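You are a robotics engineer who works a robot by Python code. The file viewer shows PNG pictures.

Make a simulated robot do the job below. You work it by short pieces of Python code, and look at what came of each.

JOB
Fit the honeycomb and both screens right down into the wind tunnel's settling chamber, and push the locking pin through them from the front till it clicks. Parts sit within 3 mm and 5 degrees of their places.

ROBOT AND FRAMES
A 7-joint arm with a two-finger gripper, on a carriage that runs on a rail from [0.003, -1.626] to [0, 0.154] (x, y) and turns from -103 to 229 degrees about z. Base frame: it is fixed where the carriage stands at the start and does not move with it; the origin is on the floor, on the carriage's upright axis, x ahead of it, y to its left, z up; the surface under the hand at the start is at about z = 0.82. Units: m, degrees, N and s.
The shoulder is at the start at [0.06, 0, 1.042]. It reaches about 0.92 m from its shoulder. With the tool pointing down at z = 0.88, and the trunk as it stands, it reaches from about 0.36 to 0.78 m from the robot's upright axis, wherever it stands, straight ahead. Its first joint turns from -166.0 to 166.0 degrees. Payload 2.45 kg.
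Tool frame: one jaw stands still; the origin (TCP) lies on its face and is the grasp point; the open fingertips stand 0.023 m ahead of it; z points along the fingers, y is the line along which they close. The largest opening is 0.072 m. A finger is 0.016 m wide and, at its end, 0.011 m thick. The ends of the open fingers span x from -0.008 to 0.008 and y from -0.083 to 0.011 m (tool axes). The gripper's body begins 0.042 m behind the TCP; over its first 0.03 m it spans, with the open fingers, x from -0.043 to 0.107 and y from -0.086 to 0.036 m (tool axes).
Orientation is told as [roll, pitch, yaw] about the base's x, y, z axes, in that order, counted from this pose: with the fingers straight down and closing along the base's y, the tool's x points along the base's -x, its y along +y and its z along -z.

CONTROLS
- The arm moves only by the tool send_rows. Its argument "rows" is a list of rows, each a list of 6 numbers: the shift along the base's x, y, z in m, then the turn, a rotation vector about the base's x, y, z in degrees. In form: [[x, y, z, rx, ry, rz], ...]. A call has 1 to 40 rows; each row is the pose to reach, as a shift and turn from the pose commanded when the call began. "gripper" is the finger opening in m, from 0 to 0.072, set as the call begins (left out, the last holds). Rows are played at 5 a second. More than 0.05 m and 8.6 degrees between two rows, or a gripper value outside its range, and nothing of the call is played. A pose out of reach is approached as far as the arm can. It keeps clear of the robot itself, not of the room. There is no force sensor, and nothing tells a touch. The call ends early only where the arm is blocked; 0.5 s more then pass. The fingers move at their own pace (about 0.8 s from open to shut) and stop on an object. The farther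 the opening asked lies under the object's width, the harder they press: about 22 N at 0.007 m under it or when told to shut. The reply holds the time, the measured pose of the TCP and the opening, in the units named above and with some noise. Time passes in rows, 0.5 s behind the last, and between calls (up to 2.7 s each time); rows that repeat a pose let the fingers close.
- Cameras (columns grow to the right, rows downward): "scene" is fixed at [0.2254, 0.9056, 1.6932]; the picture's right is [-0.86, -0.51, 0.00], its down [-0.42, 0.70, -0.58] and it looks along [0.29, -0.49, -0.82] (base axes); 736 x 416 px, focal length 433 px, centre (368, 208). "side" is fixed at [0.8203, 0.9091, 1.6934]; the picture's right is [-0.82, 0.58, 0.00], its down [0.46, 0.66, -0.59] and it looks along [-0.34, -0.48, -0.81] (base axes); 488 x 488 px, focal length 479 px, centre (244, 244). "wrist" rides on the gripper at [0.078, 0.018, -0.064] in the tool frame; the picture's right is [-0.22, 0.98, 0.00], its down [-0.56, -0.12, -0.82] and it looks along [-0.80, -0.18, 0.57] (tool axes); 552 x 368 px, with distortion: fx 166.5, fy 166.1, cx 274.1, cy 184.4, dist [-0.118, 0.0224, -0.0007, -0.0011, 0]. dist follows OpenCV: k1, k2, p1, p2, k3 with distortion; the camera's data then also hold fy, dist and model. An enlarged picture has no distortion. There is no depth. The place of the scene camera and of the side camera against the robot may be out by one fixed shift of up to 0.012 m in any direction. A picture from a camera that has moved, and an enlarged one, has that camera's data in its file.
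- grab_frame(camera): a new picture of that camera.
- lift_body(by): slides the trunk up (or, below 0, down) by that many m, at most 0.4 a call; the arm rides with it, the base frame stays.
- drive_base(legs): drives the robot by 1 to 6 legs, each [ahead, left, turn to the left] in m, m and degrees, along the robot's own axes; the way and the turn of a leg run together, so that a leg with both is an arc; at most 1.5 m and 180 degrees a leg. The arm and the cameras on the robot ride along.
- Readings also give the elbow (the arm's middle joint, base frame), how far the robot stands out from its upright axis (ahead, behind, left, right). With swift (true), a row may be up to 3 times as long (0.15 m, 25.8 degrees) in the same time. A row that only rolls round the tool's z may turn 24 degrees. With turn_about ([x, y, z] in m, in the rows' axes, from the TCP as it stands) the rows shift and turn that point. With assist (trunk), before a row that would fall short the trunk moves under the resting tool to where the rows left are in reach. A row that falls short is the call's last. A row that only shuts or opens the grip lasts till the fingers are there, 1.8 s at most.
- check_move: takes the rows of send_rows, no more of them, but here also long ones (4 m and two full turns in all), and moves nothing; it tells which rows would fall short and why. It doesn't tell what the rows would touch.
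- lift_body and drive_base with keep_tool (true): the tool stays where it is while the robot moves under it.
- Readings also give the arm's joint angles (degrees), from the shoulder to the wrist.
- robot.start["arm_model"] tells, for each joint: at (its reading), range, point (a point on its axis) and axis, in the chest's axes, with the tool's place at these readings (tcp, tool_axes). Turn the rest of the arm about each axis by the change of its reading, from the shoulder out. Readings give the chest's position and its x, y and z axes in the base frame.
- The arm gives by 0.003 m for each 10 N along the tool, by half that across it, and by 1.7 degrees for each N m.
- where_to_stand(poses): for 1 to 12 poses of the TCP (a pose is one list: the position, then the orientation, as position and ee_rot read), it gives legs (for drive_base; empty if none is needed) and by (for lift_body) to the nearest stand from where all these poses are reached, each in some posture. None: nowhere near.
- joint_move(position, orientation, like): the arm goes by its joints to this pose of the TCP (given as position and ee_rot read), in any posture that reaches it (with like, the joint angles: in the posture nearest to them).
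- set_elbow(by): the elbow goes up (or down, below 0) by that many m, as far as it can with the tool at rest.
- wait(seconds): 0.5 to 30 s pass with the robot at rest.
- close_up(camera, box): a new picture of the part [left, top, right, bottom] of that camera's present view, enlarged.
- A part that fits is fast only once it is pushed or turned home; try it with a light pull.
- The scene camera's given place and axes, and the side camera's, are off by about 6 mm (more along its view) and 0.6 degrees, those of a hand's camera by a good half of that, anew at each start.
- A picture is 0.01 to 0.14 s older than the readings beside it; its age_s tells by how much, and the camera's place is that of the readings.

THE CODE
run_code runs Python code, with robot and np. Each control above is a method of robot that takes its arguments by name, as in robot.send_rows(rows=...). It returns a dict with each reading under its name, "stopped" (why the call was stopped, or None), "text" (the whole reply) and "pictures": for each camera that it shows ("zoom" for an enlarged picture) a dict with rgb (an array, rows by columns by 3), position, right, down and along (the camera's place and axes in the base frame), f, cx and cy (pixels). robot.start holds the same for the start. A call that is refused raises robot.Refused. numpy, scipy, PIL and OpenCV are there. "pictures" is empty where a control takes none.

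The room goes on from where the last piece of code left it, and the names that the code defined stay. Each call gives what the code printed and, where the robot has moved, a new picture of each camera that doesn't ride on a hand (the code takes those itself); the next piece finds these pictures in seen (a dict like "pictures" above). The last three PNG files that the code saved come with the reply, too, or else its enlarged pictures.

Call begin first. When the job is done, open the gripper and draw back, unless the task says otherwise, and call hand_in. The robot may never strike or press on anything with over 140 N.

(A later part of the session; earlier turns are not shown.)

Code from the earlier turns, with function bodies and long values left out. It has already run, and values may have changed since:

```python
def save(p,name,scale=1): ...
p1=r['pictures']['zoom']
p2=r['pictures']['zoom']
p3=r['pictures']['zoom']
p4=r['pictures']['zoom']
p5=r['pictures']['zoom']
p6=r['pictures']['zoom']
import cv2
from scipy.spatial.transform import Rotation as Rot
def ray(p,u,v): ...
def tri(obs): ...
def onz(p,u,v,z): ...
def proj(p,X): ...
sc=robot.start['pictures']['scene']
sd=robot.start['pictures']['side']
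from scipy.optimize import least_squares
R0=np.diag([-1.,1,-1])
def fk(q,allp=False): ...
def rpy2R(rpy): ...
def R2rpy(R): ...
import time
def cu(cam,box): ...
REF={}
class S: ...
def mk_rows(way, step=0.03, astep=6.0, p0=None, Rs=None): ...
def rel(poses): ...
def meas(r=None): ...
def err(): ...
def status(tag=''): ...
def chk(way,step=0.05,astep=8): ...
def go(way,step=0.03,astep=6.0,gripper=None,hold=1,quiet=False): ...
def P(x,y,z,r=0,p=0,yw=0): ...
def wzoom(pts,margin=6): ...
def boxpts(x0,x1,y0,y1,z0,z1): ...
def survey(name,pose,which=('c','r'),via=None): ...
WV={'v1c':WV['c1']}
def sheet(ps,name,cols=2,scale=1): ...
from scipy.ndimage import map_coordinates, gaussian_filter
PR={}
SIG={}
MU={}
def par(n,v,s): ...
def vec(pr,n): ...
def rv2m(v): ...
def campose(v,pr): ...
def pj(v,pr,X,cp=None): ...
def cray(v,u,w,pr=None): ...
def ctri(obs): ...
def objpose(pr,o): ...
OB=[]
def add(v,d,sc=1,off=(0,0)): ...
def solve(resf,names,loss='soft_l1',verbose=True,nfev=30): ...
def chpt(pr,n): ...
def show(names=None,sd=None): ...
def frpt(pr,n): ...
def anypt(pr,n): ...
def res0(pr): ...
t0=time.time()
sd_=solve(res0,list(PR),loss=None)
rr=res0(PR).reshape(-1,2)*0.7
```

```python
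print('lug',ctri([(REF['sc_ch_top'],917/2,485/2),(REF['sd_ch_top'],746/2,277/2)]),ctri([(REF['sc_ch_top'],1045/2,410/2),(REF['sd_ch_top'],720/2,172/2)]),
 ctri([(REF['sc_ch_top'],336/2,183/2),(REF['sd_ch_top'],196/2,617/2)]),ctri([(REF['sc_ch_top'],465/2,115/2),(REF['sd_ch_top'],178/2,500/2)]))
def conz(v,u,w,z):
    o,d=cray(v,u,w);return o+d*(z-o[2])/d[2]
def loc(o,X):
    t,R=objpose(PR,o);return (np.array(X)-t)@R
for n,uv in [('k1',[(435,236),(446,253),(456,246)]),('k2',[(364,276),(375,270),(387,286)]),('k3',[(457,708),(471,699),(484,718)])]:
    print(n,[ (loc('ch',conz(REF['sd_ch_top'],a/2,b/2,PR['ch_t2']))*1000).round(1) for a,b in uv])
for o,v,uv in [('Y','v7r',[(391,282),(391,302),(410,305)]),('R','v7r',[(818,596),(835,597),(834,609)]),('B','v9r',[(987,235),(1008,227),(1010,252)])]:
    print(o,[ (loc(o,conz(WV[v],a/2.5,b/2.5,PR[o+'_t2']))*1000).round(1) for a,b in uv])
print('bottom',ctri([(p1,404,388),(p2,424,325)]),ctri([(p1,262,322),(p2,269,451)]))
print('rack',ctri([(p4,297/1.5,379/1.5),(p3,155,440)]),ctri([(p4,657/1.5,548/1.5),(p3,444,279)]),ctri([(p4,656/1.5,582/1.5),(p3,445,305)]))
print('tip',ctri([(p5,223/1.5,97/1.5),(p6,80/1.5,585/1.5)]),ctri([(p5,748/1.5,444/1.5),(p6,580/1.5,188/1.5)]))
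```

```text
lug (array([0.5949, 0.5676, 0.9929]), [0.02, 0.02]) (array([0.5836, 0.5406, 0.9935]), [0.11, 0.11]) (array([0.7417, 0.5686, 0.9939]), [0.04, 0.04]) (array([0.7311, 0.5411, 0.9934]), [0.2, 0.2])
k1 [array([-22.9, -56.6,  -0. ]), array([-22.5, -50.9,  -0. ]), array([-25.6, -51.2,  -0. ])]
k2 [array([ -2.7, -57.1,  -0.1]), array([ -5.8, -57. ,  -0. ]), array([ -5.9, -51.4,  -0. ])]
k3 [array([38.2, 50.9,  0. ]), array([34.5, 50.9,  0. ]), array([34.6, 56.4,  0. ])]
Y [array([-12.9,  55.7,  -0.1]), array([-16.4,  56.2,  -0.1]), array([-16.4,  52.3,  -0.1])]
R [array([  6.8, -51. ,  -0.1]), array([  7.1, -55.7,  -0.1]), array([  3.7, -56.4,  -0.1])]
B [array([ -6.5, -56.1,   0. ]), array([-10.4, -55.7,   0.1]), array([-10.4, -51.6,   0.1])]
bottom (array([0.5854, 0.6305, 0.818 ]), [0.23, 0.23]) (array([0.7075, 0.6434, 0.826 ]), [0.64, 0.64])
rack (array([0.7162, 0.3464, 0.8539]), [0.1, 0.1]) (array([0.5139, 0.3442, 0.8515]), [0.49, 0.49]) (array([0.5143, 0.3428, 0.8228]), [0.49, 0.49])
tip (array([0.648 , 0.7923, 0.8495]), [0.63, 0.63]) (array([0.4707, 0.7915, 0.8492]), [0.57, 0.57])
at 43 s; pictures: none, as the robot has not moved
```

```python
for n,v,s_ in [('lugx',0.0682,.003),('lugw',0.014,.003),('lugh',0.034,.003),('lugy',0,0.001),('YH',0.13,.006),('RH',0.13,.006),('BH',0.13,.006)]: par(n,v,s_)
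KEY={'Y':(-1,1),'R':(1,-1),'B':(-1,-1)}; SKEY={1:(1,-1),2:(-1,-1),3:(-1,1)}
def boxedges(lo,hi,top=True,vert=True,bot=True):
    E=[];x0,y0,z0=lo;x1,y1,z1=hi;c=[(x0,y0),(x1,y0),(x1,y1),(x0,y1)]
    for i in range(4):
        a,b=c[i],c[(i+1)%4]
        if top:E.append([(*a,z1),(*b,z1)])
        if bot:E.append([(*a,z0),(*b,z0)])
        if vert:E.append([(*a,z0),(*a,z1)])
    return E
def lmodel(pr,o):
    # local edges, local occluding boxes
    if o=='ch':
        Lx,Ly=pr['Lx'],pr['Ly'];B=[((-Lx,-Ly,-0.14),(Lx,Ly,0))];E=boxedges((-Lx,-Ly,-0.125),(Lx,Ly,0),bot=False)
        for i in(1,2,3):
            s_,w,l=pr[f's{i}'],pr[f'w{i}'],pr[f'l{i}'];kx,ky=SKEY[i]
            E+=[[(s_-w,-l,0),(s_+w,-l,0)],[(s_-w,l,0),(s_+w,l,0)],[(s_-kx*w,-l,0),(s_-kx*w,l,0)],[(s_+kx*w,-ky*l,0),(s_+kx*w,ky*0.049,0)]]
        for sg in(-1,1):
            xs=sorted([sg*pr['lugx'],sg*Lx]);b=((xs[0],pr['lugy']-pr['lugw'],0),(xs[1],pr['lugy']+pr['lugw'],pr['lugh']));B.append(b);E+=boxedges(*b,bot=False)
        return np.array(E),B
    if o in 'YRB':
        T,L,H=pr[o+'T'],pr[o+'L'],pr[o+'H'];b=((-T,-L,-H),(T,L,0));t=((-pr[o+'tt'],-pr[o+'tw'],0),(pr[o+'tt'],pr[o+'tw'],pr[o+'th']))
        kx,ky=KEY[o];xs=sorted([kx*T,kx*(T+0.0037)]);k=((xs[0],ky*0.054-0.002,-H),(xs[1],ky*0.054+0.002,0))
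        return np.array(boxedges(*b)+boxedges(*t,bot=False)),[b,t,k]
def wedges(pr,o):
    E,_=lmodel(pr,o);t,R=objpose(pr,o);return E@R.T+t
def gripboxes(tool,g):
    p,R=tool
    return [(p,R,(-0.011,-0.001,-0.045),(0.011,0.017,0.025)),(p,R,(-0.011,-g-0.017,-0.045),(0.011,-g+0.001,0.025)),(p,R,(-0.03,-0.09,-0.09),(0.03,0.04,-0.041)),(p,R,(-0.06,-0.06,-0.25),(0.05,0.06,-0.08))]
def occluded(X,pc,boxes,eps=0.0004):
    occ=np.zeros(len(X),bool)
    for t,R,lo,hi in boxes:
        a=(X-t)@R;d=(pc-t)@R-a;lo=np.array(lo)+eps;hi=np.array(hi)-eps
        with np.errstate(divide='ignore',invalid='ignore'): t0=(lo-a)/d;t1=(hi-a)/d
        tn=np.minimum(t0,t1).max(1);tf=np.maximum(t0,t1).min(1)
        occ|=(tn<tf)&(tf>0)&(tn<1)
    return occ
def allboxes(pr,v,objs=('ch','Y','R','B')):
    bs=[(np.zeros(3),np.eye(3),(0.513,0.183,0.82),(0.717,0.346,0.854))]
    for o in objs:
        t,R=objpose(pr,o);bs+=[(t,R,lo,hi) for lo,hi in lmodel(pr,o)[1]]
    if 'tool' in v: bs+=gripboxes(v['tool'],v.get('grip',0.072))
    return bs
def samples(v,o,pr,sp=6):
    E=wedges(pr,o);cp=campose(v,pr);ii=[];tt=[]
    for i,e in enumerate(E):
        if ((e-cp[0])@cp[1])[:,2].min()<0.02: continue
        uv=pj(v,pr,e,cp);L=np.linalg.norm(uv[1]-uv[0]);n=int((L-6)/sp)
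        if n<1: continue
        n=min(n,40)
        ii+=[i]*n;tt+=list((3+(np.arange(n)+.5)/n*(L-6))/L)
    ii=np.array(ii,int);tt=np.array(tt);X=E[ii,0]+(E[ii,1]-E[ii,0])*tt[:,None]
    uv=pj(v,pr,X,cp);h,w=v['rgb'].shape[:2]
    ok=~occluded(X,cp[0],allboxes(pr,v))&(uv[:,0]>6)&(uv[:,0]<w-6)&(uv[:,1]>6)&(uv[:,1]<h-6)
    d=pj(v,pr,X+(E[ii,1]-E[ii,0])*1e-3,cp)-uv;d/=np.linalg.norm(d,axis=1)[:,None]
    return ii[ok],tt[ok],uv[ok],d[ok]
def detect(v,o,pr,rng=3,thr=3.0):
    ii,tt,uv,d=samples(v,o,pr)
    if len(ii)==0: return None
    n=np.stack([-d[:,1],d[:,0]],1)
    if 'sm' not in v: v['sm']=gaussian_filter(v['rgb'].astype(np.float32),(0.6,0.6,0))
    s_=np.arange(-rng-1,rng+1.01,0.25);ta=np.array([-2,-1,0,1,2.])
    Pp=uv[:,None,None,:]+s_[None,:,None,None]*n[:,None,None,:]+ta[None,None,:,None]*d[:,None,None,:]-0.5
    I=np.stack([map_coordinates(v['sm'][...,c],[Pp[...,1],Pp[...,0]],order=1,mode='nearest').mean(2) for c in range(3)],-1)
    G=np.linalg.norm(I[:,4:]-I[:,:-4],axis=-1);ss=s_[2:-2]
    k=(G*np.exp(-0.5*(ss/(rng*1.2))**2)).argmax(1);ok=(k>1)&(k<len(ss)-2);k=np.clip(k,2,len(ss)-3);ar=np.arange(len(k))
    ok&=G[ar,k]>thr*1.7
    W=np.stack([G[ar,np.clip(k+j,0,len(ss)-1)] for j in range(-4,5)],1);W=np.maximum(W-0.6*W.max(1,keepdims=True),0)
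    off=ss[k]+0.25*(W*np.arange(-4,5)).sum(1)/W.sum(1).clip(1e-6)
    return dict(v=v,o=o,ii=ii[ok],tt=tt[ok],m=(uv+off[:,None]*n)[ok],n=n[ok])
def eres(pr,D,sig=1.0):
    Es={};cps={};out=[]
    for d in D:
        if d['o'] not in Es: Es[d['o']]=wedges(pr,d['o'])
        if id(d['v']) not in cps: cps[id(d['v'])]=campose(d['v'],pr)
        E=Es[d['o']];X=E[d['ii'],0]+(E[d['ii'],1]-E[d['ii'],0])*d['tt'][:,None]
        out.append(((pj(d['v'],pr,X,cps[id(d['v'])])-d['m'])*d['n']).sum(1))
    return np.concatenate(out)/sig
def gn(resf,names,it=4,c=1.0,wt=1.0):
    sg=np.array([SIG[n] for n in names]);mu=np.array([MU[n] for n in names])
    for _ in range(it):
        r0=resf(PR);J=np.zeros((len(r0),len(names)))
        for j,n in enumerate(names):
            pr=dict(PR);pr[n]+=1e-6;J[:,j]=(resf(pr)-r0)/1e-6*sg[j]
        x=(np.array([PR[n] for n in names])-mu)/sg;dx=np.zeros(len(x))
        for _ in range(6):
            w=wt/(1+((r0+J@dx)/c)**2);A=J.T@(J*w[:,None])+np.eye(len(x));dx=-np.linalg.solve(A,J.T@(w*r0)+x)
        PR.update(zip(names,mu+(x+dx)*sg))
    return dict(zip(names,np.sqrt(np.diag(np.linalg.inv(A)))*sg))
def overlay(v,objs,D=None,sc=2,pr=None):
    pr=pr or PR
    im=cv2.resize(v['rgb'],None,fx=sc,fy=sc,interpolation=cv2.INTER_CUBIC)
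    for o in objs:
        try: ii,tt,uv,d=samples(v,o,pr,sp=4)
        except Exception as e: continue
        for a in uv: cv2.circle(im,(int(round((a[0]*sc-.5)*8)),int(round((a[1]*sc-.5)*8))),8,(0,255,0),-1,cv2.LINE_AA,3)
    return im
VS=[(WV[k],['ch'] if k[-1]=='c' else ['Y','R','B']) for k in WV if k[-1]!='w']+[(REF[k],['ch'] if '_ch' in k else ['Y','R','B']) for k in REF]+[(p3,['Y','R','B']),(p4,['Y','R','B'])]
t0=time.time()
for rng in (4,3,2):
    D=[d for v,os_ in VS for o in os_ for d in [detect(v,o,PR,rng)] if d and len(d['ii'])]
    sd_=gn(lambda pr:eres(pr,D,0.5),list(PR),it=1,wt=0.15)
    r_=eres(PR,D);print(len(r_),np.median(np.abs(r_)),time.time()-t0)
show(None,sd_)
print({k:np.round(vec(PR,k+'_t')*1000,1) for k in ['v%d'%i for i in range(1,10)]})
sheet([overlay(REF['sd_ch_top'],['ch']),overlay(REF['sd_rack'],'YRB')],'a.png');sheet([overlay(REF['sc_ch'],['ch']),overlay(REF['sc_rack'],'YRB')],'b.png',1)
```

```text
7632 0.17737832134842518 2.159283399581909
7610 0.17745564152737797 3.599496841430664
7602 0.1730290440705039 4.983011960983276
scene_t0 5.12±1.15; scene_r0 22.14±1.01; scene_t1 -1.01±1.49; scene_r1 -7.51±1.15; scene_t2 2.56±2.63; scene_r2 0.52±1.29; scene_f -0.30±1.79; side_t0 -3.03±1.07; side_r0 -0.83±1.09; side_t1 -7.53±1.46; side_r1 -2.15±1.21; side_t2 6.97±2.48; side_r2 2.82±1.27; side_f 0.37±1.77; wrist_t0 1.36±0.32; wrist_r0 2.80±0.89; wrist_t1 -0.29±1.53; wrist_r1 0.70±1.42; wrist_t2 -2.47±1.17; wrist_r2 1.28±1.15; wrist_f -0.23±0.73; ch_t0 662.99±0.31; ch_t1 554.02±0.31; ch_t2 960.54±1.88; ch_r0 0.23±0.69; ch_r1 -0.80±0.70; ch_r2 2.82±1.48; Lx 79.76±0.13; Ly 77.80±0.12; s1 -39.91±0.08; s2 4.96±0.05; s3 42.95±0.08; w1 13.56±0.04; w2 7.61±0.04; w3 4.62±0.04; l1 58.56±0.11; l2 63.51±0.15; l3 68.67±0.20; Y_t0 688.71±0.35; Y_t1 264.14±0.35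; Y_t2 954.62±1.89; Y_r0 -0.26±1.58; Y_r1 -1.29±1.20; Y_r2 2.71±1.68; YT 12.91±0.04; YL 57.80±0.12; Ytt 5.83±0.05; Ytw 17.75±0.12; Yth 36.01±0.19; R_t0 613.75±0.32; R_t1 263.90±0.33; R_t2 954.70±1.89; R_r0 1.20±1.53; R_r1 -0.62±1.11; R_r2 3.15±1.57; RT 3.92±0.04; RL 67.81±0.14; Rtt 3.82±0.05; Rtw 17.64±0.14; Rth 35.91±0.18; B_t0 538.72±0.34; B_t1 263.70±0.34; B_t2 954.73±1.89; B_r0 0.13±1.38; B_r1 0.25±1.08; B_r2 2.53±1.59; BT 6.90±0.03; BL 62.88±0.13; Btt 5.82±0.04; Btw 17.68±0.11; Bth 35.95±0.14; lugx 68.14±0.12; lugw 13.63±0.06; lugh 33.95±0.11; lugy 0.04±0.07; YH 130.00±6.00; RH 130.00±6.00; BH 130.00±6.00
{'v1': array([-0.1,  0.7, -0.5]), 'v2': array([ 0.2, -0.5,  0.5]), 'v3': array([-0.3,  0.7, -0.4]), 'v4': array([-0.1,  0.1, -0.3]), 'v5': array([ 0.3, -0.6,  0.5]), 'v6': array([-0.4,  0.1, -0.2]), 'v7': array([ 0.6, -0.2, -0.3]), 'v8': array([ 0.4, -0.1, -0.1]), 'v9': array([-0.7, -0.1,  0.7])}
at 43 s; pictures: a.png, b.png
```

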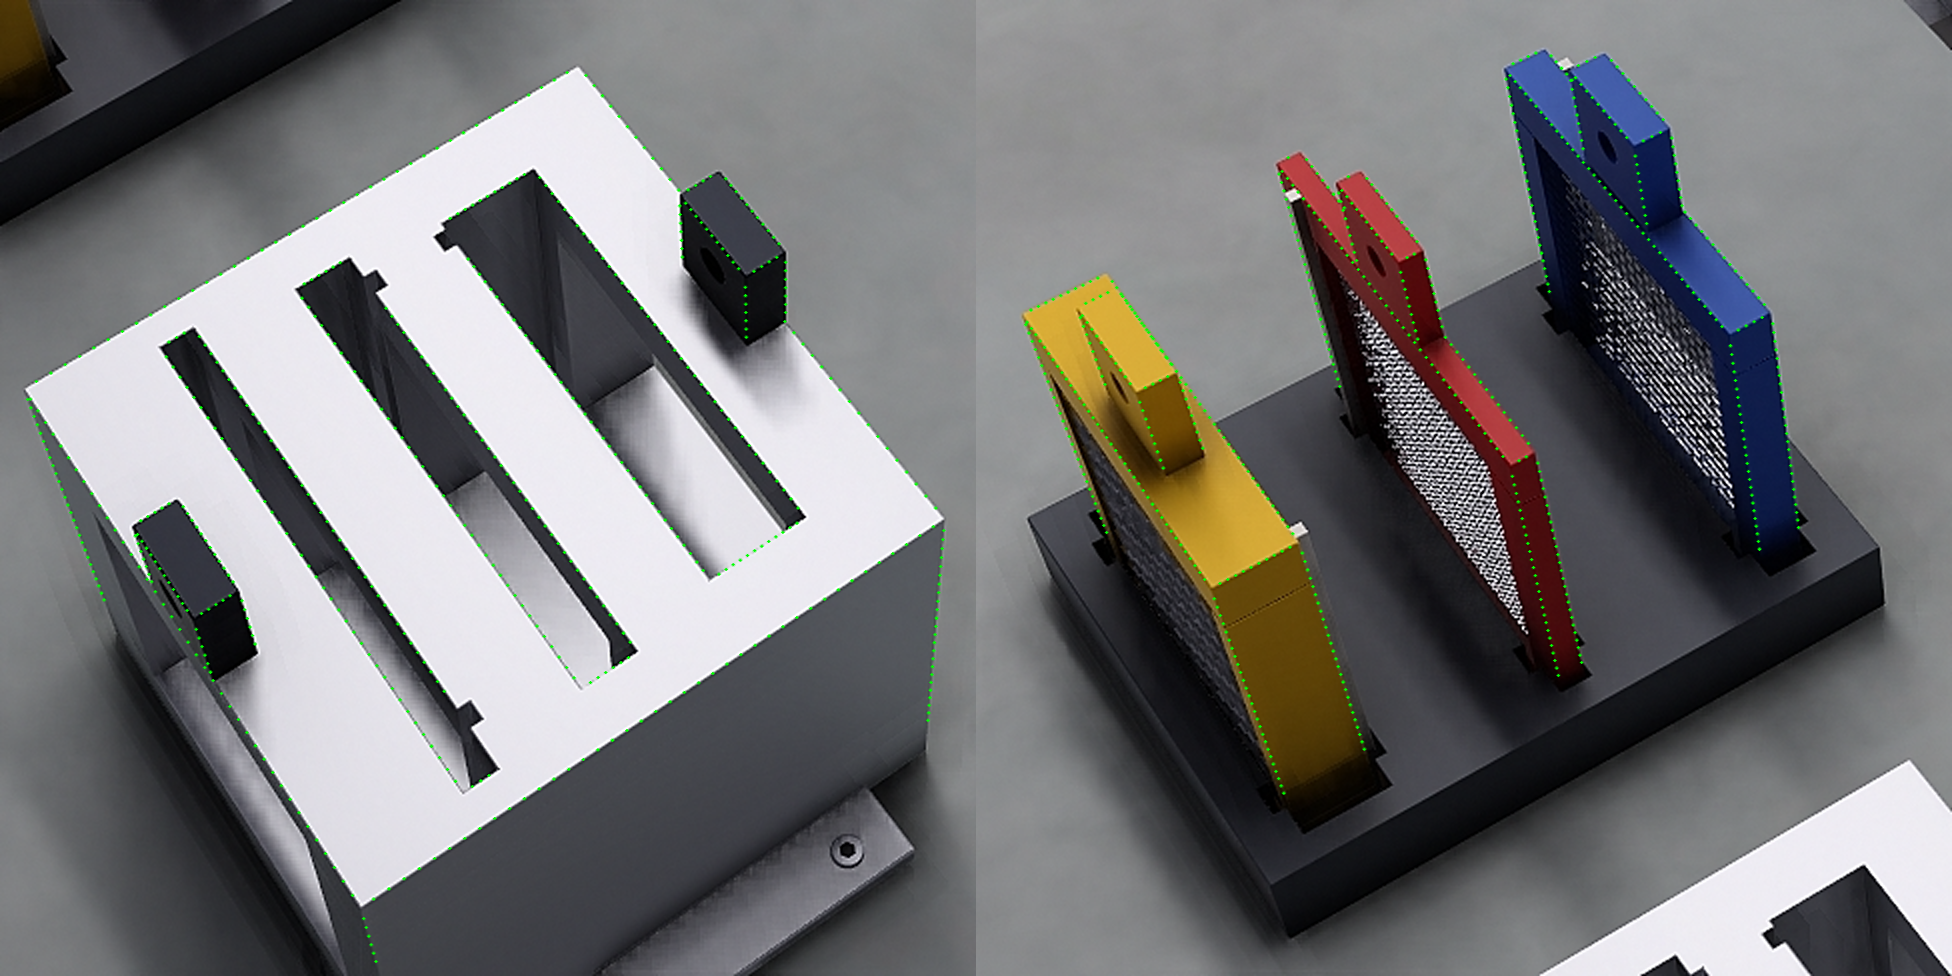

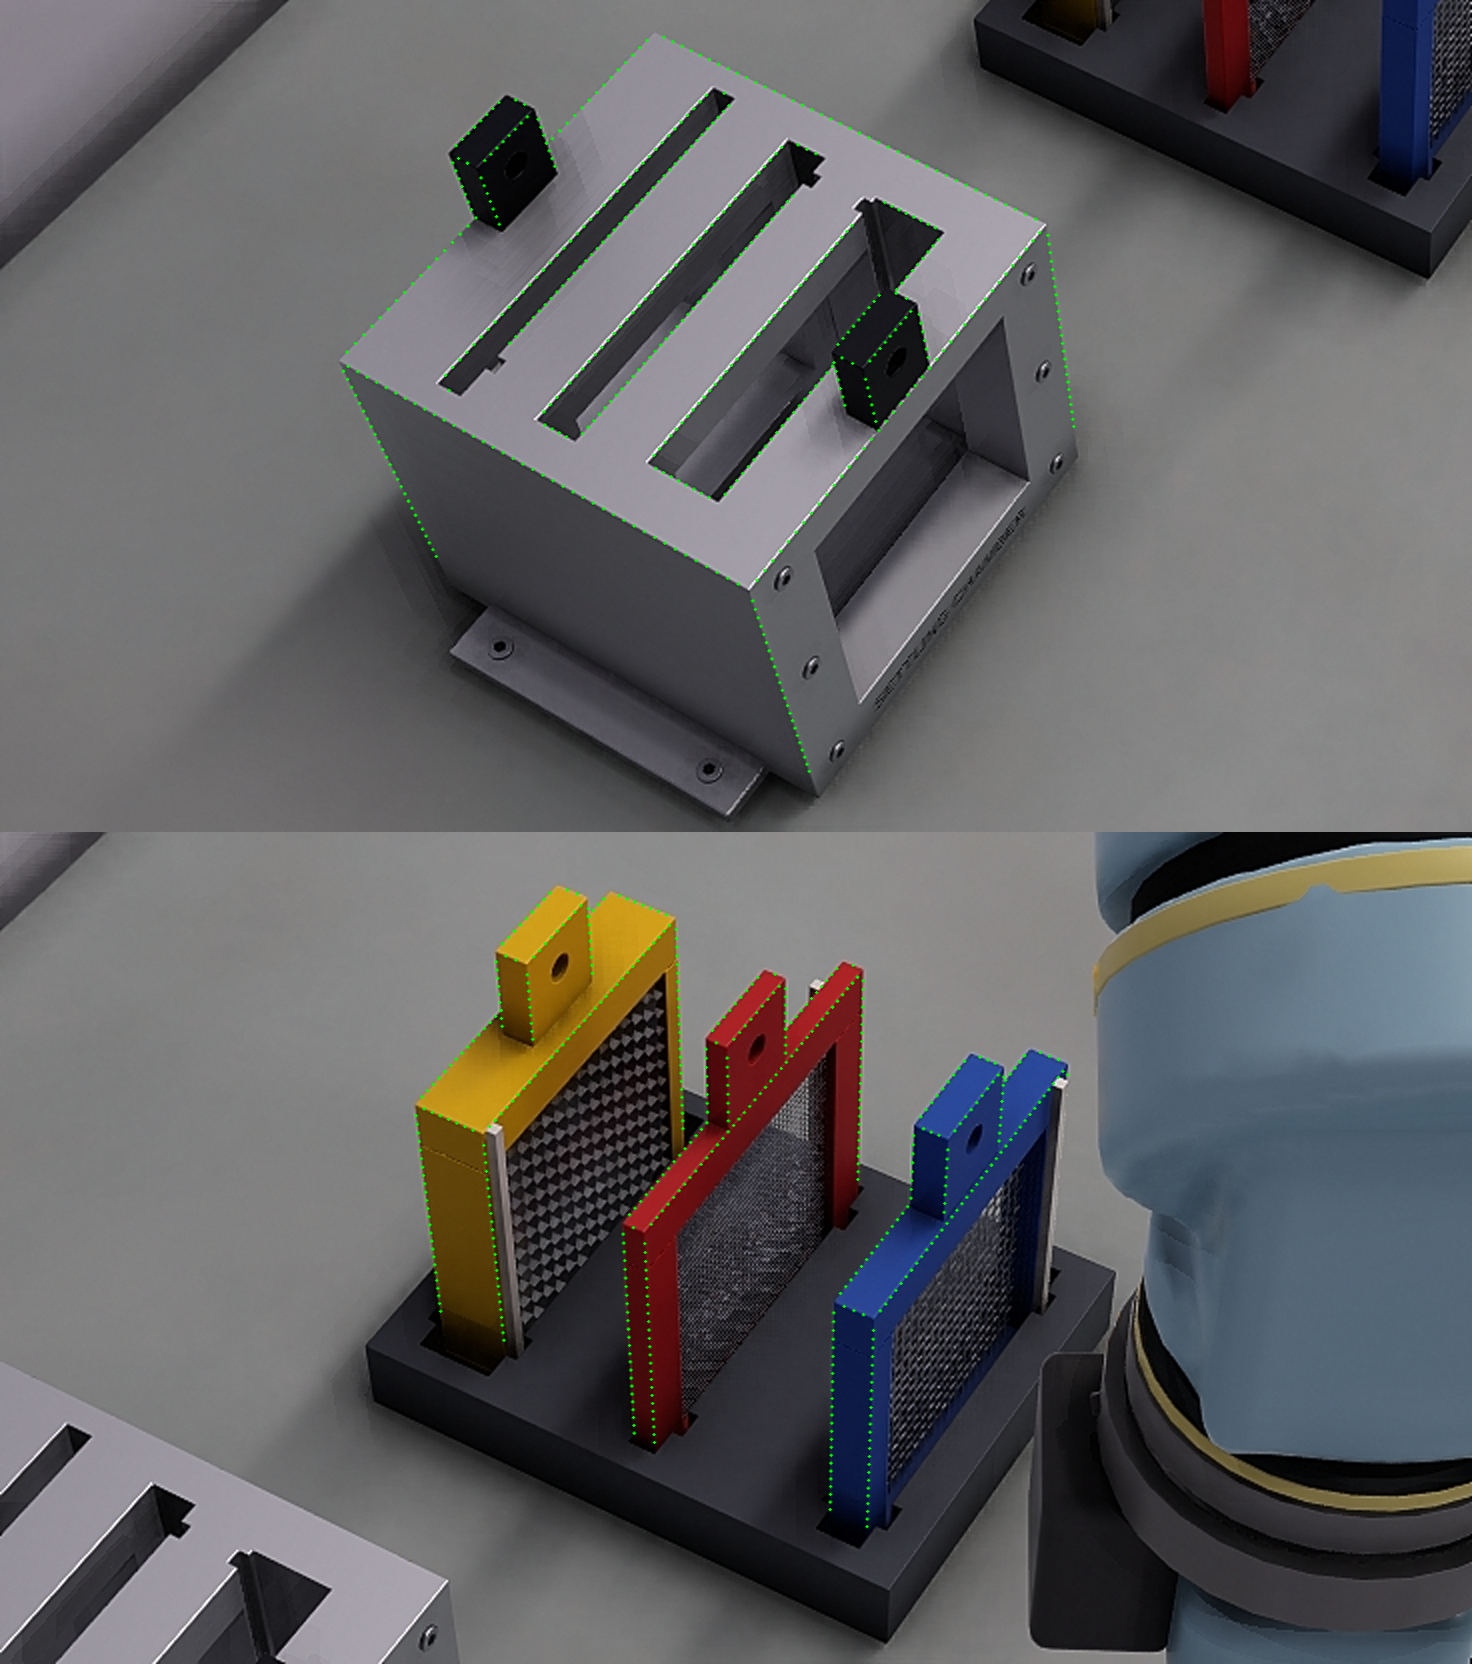

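```python
def chest(r=None):
    r=r or S.last; return np.array(r['chest position']),np.array(r['chest axes']).T
def ik(p,R,q0,fix=None,dz=0):
    c,A=chest();pl=A.T@(p-c-[0,0,dz]);Rl=A.T@R
    def f(q):
        a,b=fk(q);e=[(a-pl)*1000,np.degrees(Rot.from_matrix(b@Rl.T).as_rotvec())*3,(q-q0)*0.002]
        if fix: e.append([(q[fix[0]]-fix[1])])
        return np.concatenate(e)
    s=least_squares(f,np.array(q0,float));return s.x,np.abs(s.fun[:6]).max()
def Ry(a): return Rot.from_euler('y',a,degrees=True).as_matrix()
def Rz(a): return Rot.from_euler('z',a,degrees=True).as_matrix()
def Rx(a): return Rot.from_euler('x',a,degrees=True).as_matrix()
for name,x,th in [('Y',0.623,8),('B',0.668,18),('R',0.706,30)]:
  for z in (1.13,0.985):
    for q3 in (-30,0,30):
        q,e=ik(np.array([x,0.536,z]),Ry(-th)@Rz(180)@R0,[0,50,q3,50,-25,90,-170],(2,q3),0.02);print(name,z,q.round(0),round(e,2))
print('pick')
for name,x,th in [('Y',0.689,8),('R',0.614,30)]:
  for z in (0.98,1.03,1.15):
    for q3 in (0,):
        q,e=ik(np.array([x,0.282,z]),Ry(th)@R0,[20,50,q3,50,-25,90,0],(2,q3),0.02);print(name,z,q.round(0),round(e,2))
```

```text
Y 1.13 [ -17.   50.  -30.   55.   -5.   86. -183.] 0.0
Y 1.13 [  -5.   48.   -0.   55.  -29.   84. -170.] 0.0
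Y 1.13 [   8.   50.   30.   55.  -55.   88. -159.] 0.0
Y 0.985 [ -19.   58.  -30.   66.    9.   64. -180.] 0.0
Y 0.985 [  -5.   55.    0.   66.  -22.   61. -160.] 0.0
Y 0.985 [   9.   58.   30.   66.  -54.   67. -145.] 0.0
B 1.13 [ -16.   53.  -30.   51.   -5.   76. -178.] 0.0
B 1.13 [  -4.   51.   -0.   51.  -32.   75. -165.] 0.0
B 1.13 [   7.   53.   30.   51.  -60.   81. -156.] 0.0
B 0.985 [ -18.   61.  -30.   62.    8.   55. -174.] 0.0
B 0.985 [  -4.   58.   -0.   62.  -28.   53. -153.] 0.0
B 0.985 [   9.   61.   30.   62.  -63.   62. -139.] 0.0
R 1.13 [ -16.   54.  -30.   51.   -5.   61. -170.] 0.0
R 1.13 [  -4.   52.   -0.   51.  -36.   62. -156.] 0.0
R 1.13 [   7.   54.   30.   51.  -67.   70. -146.] 0.0
R 0.985 [ -17.   62.  -30.   62.    5.   40. -165.] 0.0
R 0.985 [  -4.   59.   -0.   62.  -38.   42. -140.] 0.0
R 0.985 [   9.   62.   30.   62.  -75.   54. -127.] 0.0
pick
Y 0.98 [ 19.  58.   0.  60. -22.  82. -15.] 0.0
Y 1.03 [ 19.  55.   0.  57. -25.  90. -18.] 0.0
Y 1.15 [ 19.  52.   0.  43. -36. 114. -29.] 0.0
R 0.98 [ 19.  59.   0.  64. -29. 106. -26.] 0.0
R 1.03 [ 19.  55.   0.  62. -33. 113. -29.] 0.0
R 1.15 [ 19.  50.   0.  52. -48. 139. -44.] 0.0
at 43 s; pictures: none, as the robot has not moved
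```

```python
import pickle
PR0=dict(PR); pickle.dump(PR0,open('pr0.pkl','wb'))
E=np.array([(m[0]-p)*1000 for p,R,m,q in S.log[4:]]);print(E.mean(0),E.std(0))
E=np.array([np.degrees(Rot.from_matrix(m[1]@R.T).as_rotvec()) for p,R,m,q in S.log]);print(E.mean(0),E.std(0))
YAW=np.degrees(PR['ch_r2'])
def grasp_pose(o,th,yaw,gap=0.0005,up=0.0):
    t,_=objpose(PR,o);R=Rz(YAW)@Ry(th)@Rz(yaw)@R0
    p=t+np.array([0,0,0.020+up])-0.009*R[:,2]+(0.018+gap)*R[:,1]
    return p,R
gp=grasp_pose('Y',20,0,0.005,0.07)
way=[P(0.64,0.27,1.10,0,5,0),gp]
print(chk(way+[grasp_pose('Y',20,0,0.005,0.0),grasp_pose('Y',20,0,0.0,0.06)]))
go(way,gripper=0.055,hold=3)
print(S.last['text'])
w=robot.grab_frame(camera='wrist')['pictures']['wrist'];save(w,'a.png',2)
```

```text
[ 0.26 -0.44 -0.3 ] [0.372  0.6119 0.4472]
[ 0.036   0.0898 -0.1112] [0.081  0.1654 0.1347]
every row is in reach
 pos [0.6907, 0.2869, 1.0528] rot [0.0, 19.9, 0.0] grip 0.055 err mm [-1.  -0.2 -0.3] deg [ 0.   -0.1  -0.16] q [17.0, 64.7, -10.0, 31.7, -36.4, 130.8, -41.5] stopped None
t: 47.1
position: [0.6907, 0.2869, 1.0528]
ee_rot: [0.0, 19.9, 0.0]
grip_width: 0.055
joint angles: [17.0, 64.7, -10.0, 31.7, -36.4, 130.8, -41.5]
elbow: [0.4293, 0.2478, 1.2202]
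joints allow a turn about the tool's z of: [250.0, -140.0]
trunk travel left (down, up): [-0.565, 0.025]
robot x, y, heading: [-0.0009, 0.1492, 28.4]
stands out: [0.792, 1.045, 0.252, 1.81]
chest position: [0.0, 0.1508, 1.0801]
chest axes: [[0.8809, 0.4734, 0.0001], [-0.4734, 0.8809, 0.0], [-0.0001, 0.0, 1.0]]
at 47 s; pictures: scene, side, a.png
```

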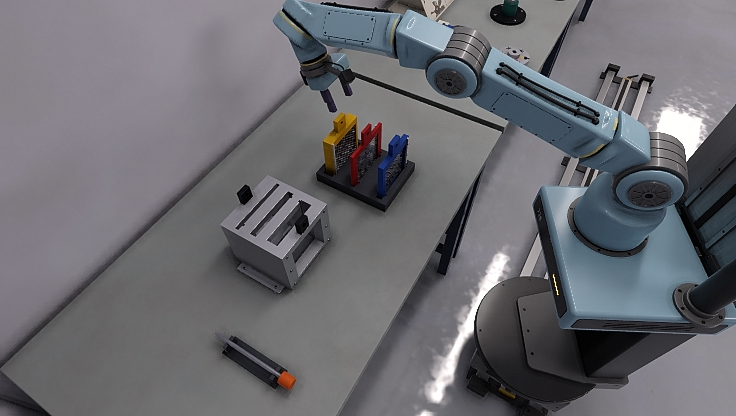

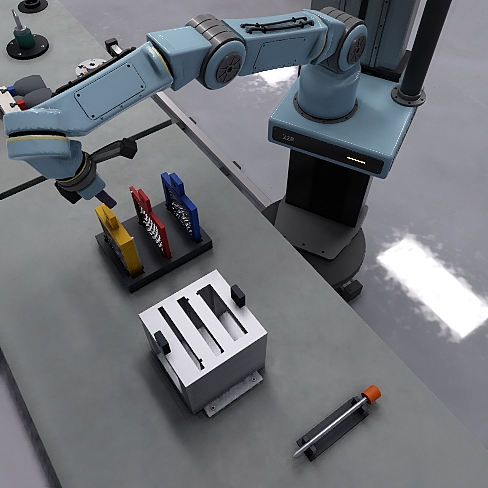

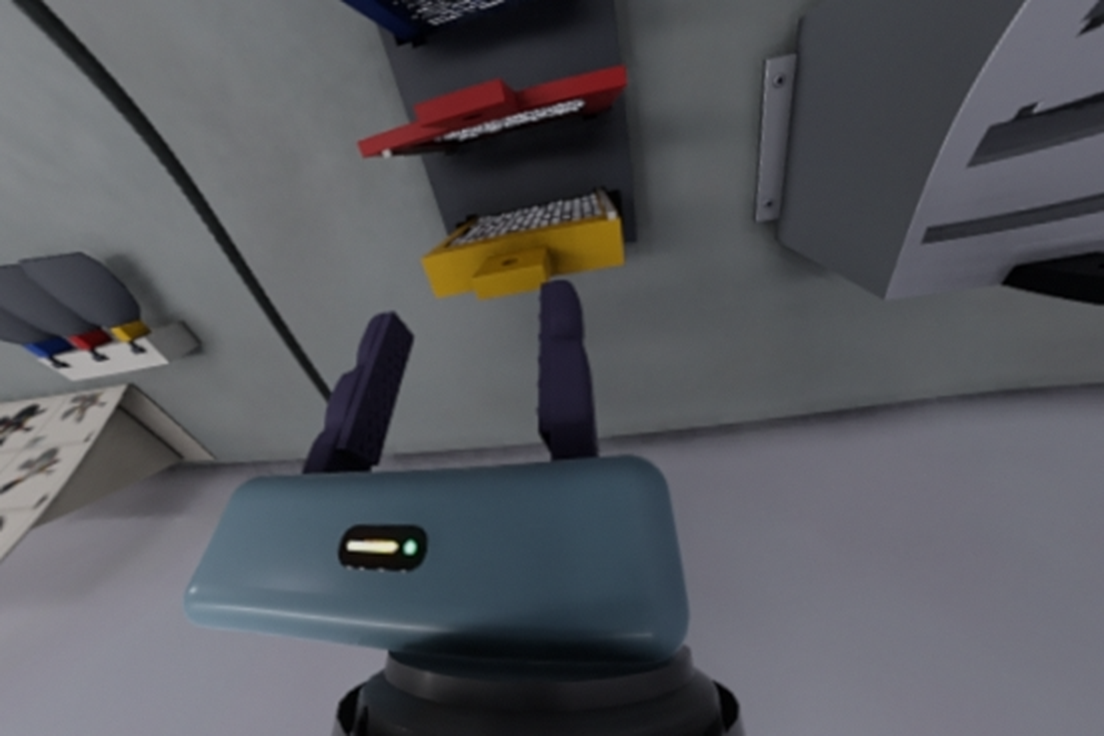

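```python
def fzoom(cam,pts,margin=3):
    base=dict(sc if cam=='scene' else sd);base['cam']=cam
    uv=pj(base,PR,np.array(pts,float))
    h,w=base['rgb'].shape[:2]
    b=[max(0,uv[:,0].min()-margin),max(0,uv[:,1].min()-margin),min(w,uv[:,0].max()+margin),min(h,uv[:,1].max()+margin)]
    z=cu(cam,b);z['cam']=cam;z['tool']=meas();z['grip']=S.last['grip_width'];return z
def drawsegs(im,v,E,sc,col=(255,0,255)):
    for e in E:
        uv=pj(v,PR,np.array(e))*sc-.5
        cv2.line(im,tuple((uv[0]*8).round().astype(int).tolist()),tuple((uv[1]*8).round().astype(int).tolist()),col,1,cv2.LINE_AA,3)
    return im
def fingersegs(tool,g):
    p,R=tool
    E=np.array(boxedges((-0.008,0,-0.02),(0.008,0.011,0.023),bot=False)+boxedges((-0.008,-g-0.011,-0.02),(0.008,-g,0.023),bot=False));return E@R.T+p
def look_grip(objs,c=None,rad=0.045,name='a.png',fing=True):
    p,R=meas();c=p-0.02*R[:,1] if c is None else c
    pts=boxpts(c[0]-rad*.6,c[0]+rad*.6,c[1]-rad,c[1]+rad,c[2]-rad,c[2]+rad*.5)
    zs=[fzoom('scene',pts),fzoom('side',pts)]
    z,w=wzoom(np.array(boxpts(-0.02,0.02,-0.06,0.02,0.0,0.06))@R.T+p);z['grip']=S.last['grip_width'];zs.append(z)
    ims=[overlay(v,objs) for v in zs]
    if fing: ims=[drawsegs(im,v,fingersegs(meas(),S.last['grip_width']),2) for im,v in zip(ims,zs)]
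    for im,n in zip(ims,'abc'): save({'rgb':im},n+'.png')
    return zs
go([grasp_pose('Y',20,0,0.005,0.03)],step=0.015,hold=3)
zs=look_grip('YR')
```

```text
pos [0.692, 0.2875, 1.0134] rot [0.0, 20.0, 0.1] grip 0.055 err mm [0.3 0.4 0.3] deg [-0.    0.   -0.06] q [17.0, 65.6, -8.9, 36.7, -31.3, 121.2, -35.9] stopped None
at 48 s; pictures: scene, side, a.png, b.png, c.png
```

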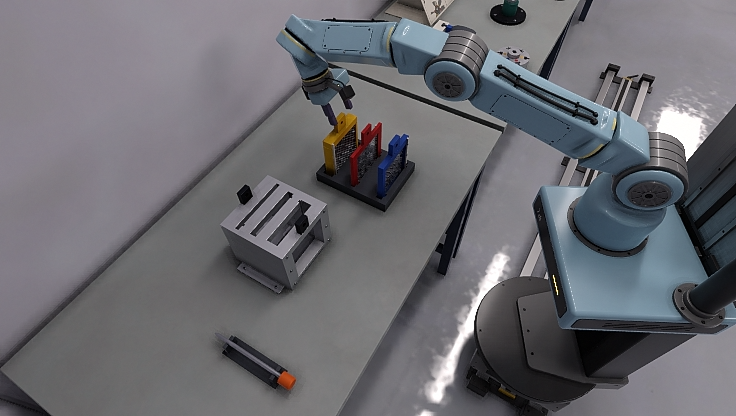

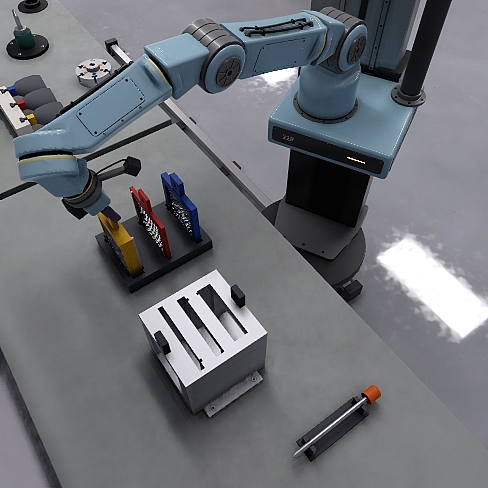

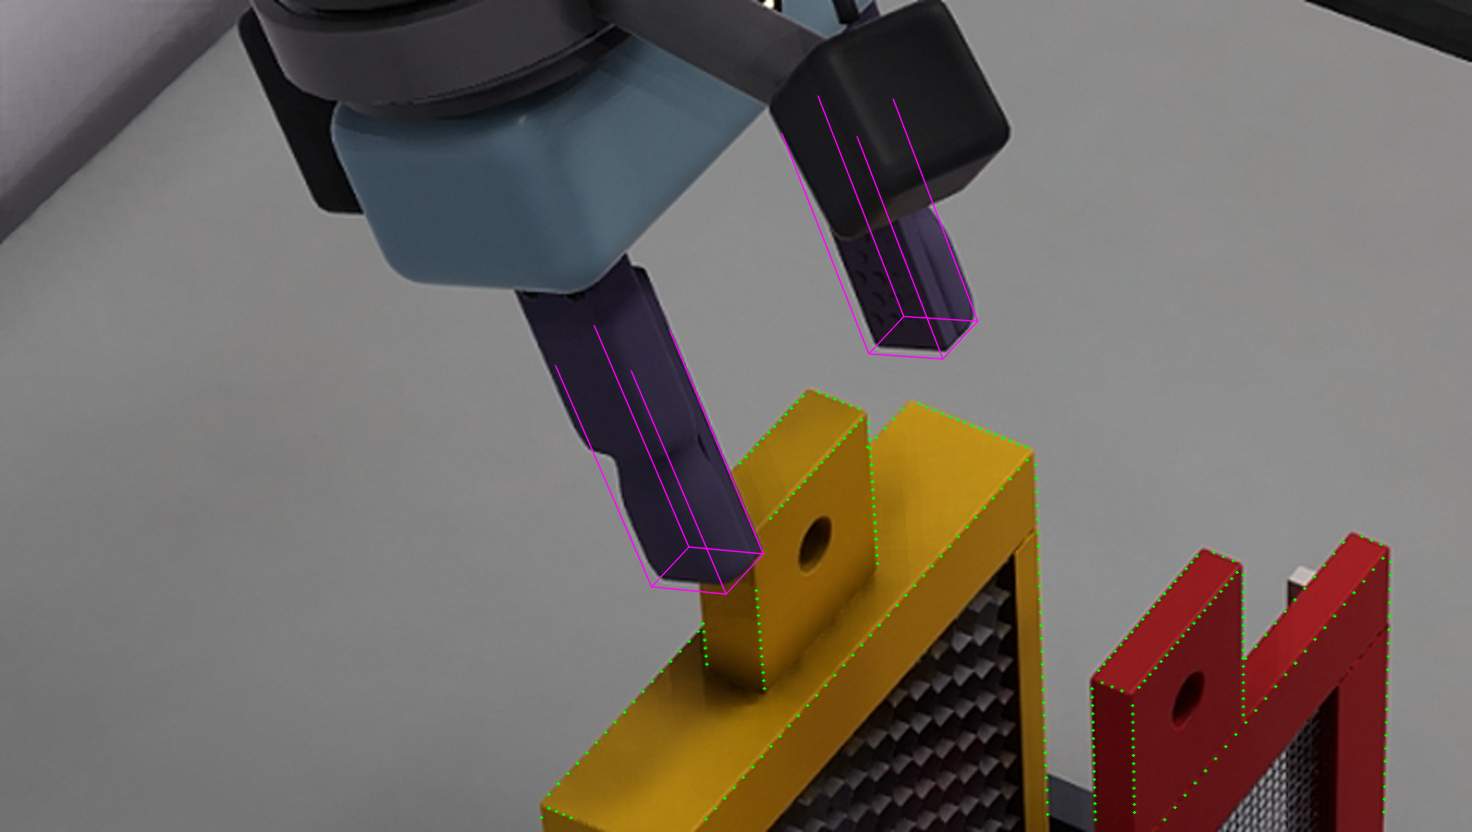

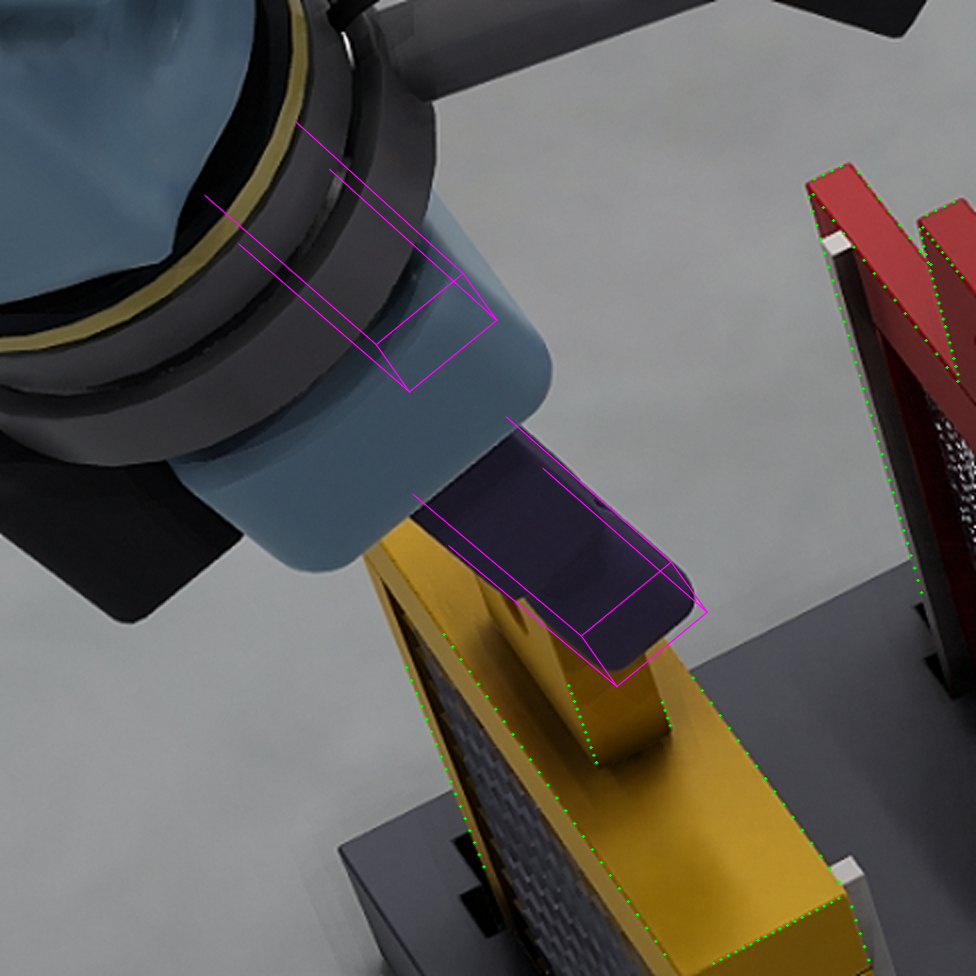

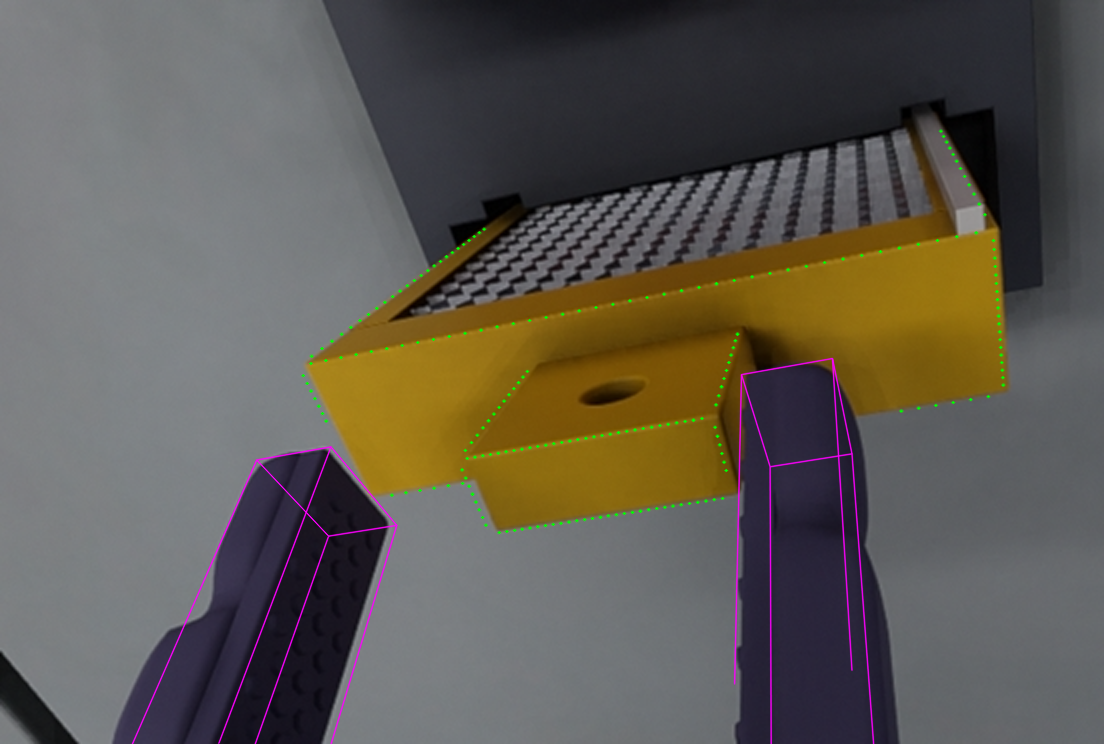

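```python
go([grasp_pose('Y',20,0,0.004,0.0)],step=0.01,hold=1)
go([grasp_pose('Y',20,0,0.001,0.0)],step=0.002,hold=2)
zs=look_grip('YR')
```

```text
pos [0.6917, 0.2849, 0.9833] rot [0.0, 20.0, 0.2] grip 0.055 err mm [-0.  -1.2  0.2] deg [-0.    0.    0.04] q [17.1, 66.7, -8.3, 39.8, -28.3, 115.0, -32.8] stopped None
 pos [0.692, 0.2836, 0.9815] rot [-0.1, 20.0, 0.2] grip 0.055 err mm [ 0.3  0.5 -1.6] deg [-0.09 -0.    0.07] q [17.3, 66.5, -8.3, 40.1, -28.2, 114.7, -32.9] stopped None
at 51 s; pictures: scene, side, a.png, b.png, c.png
```

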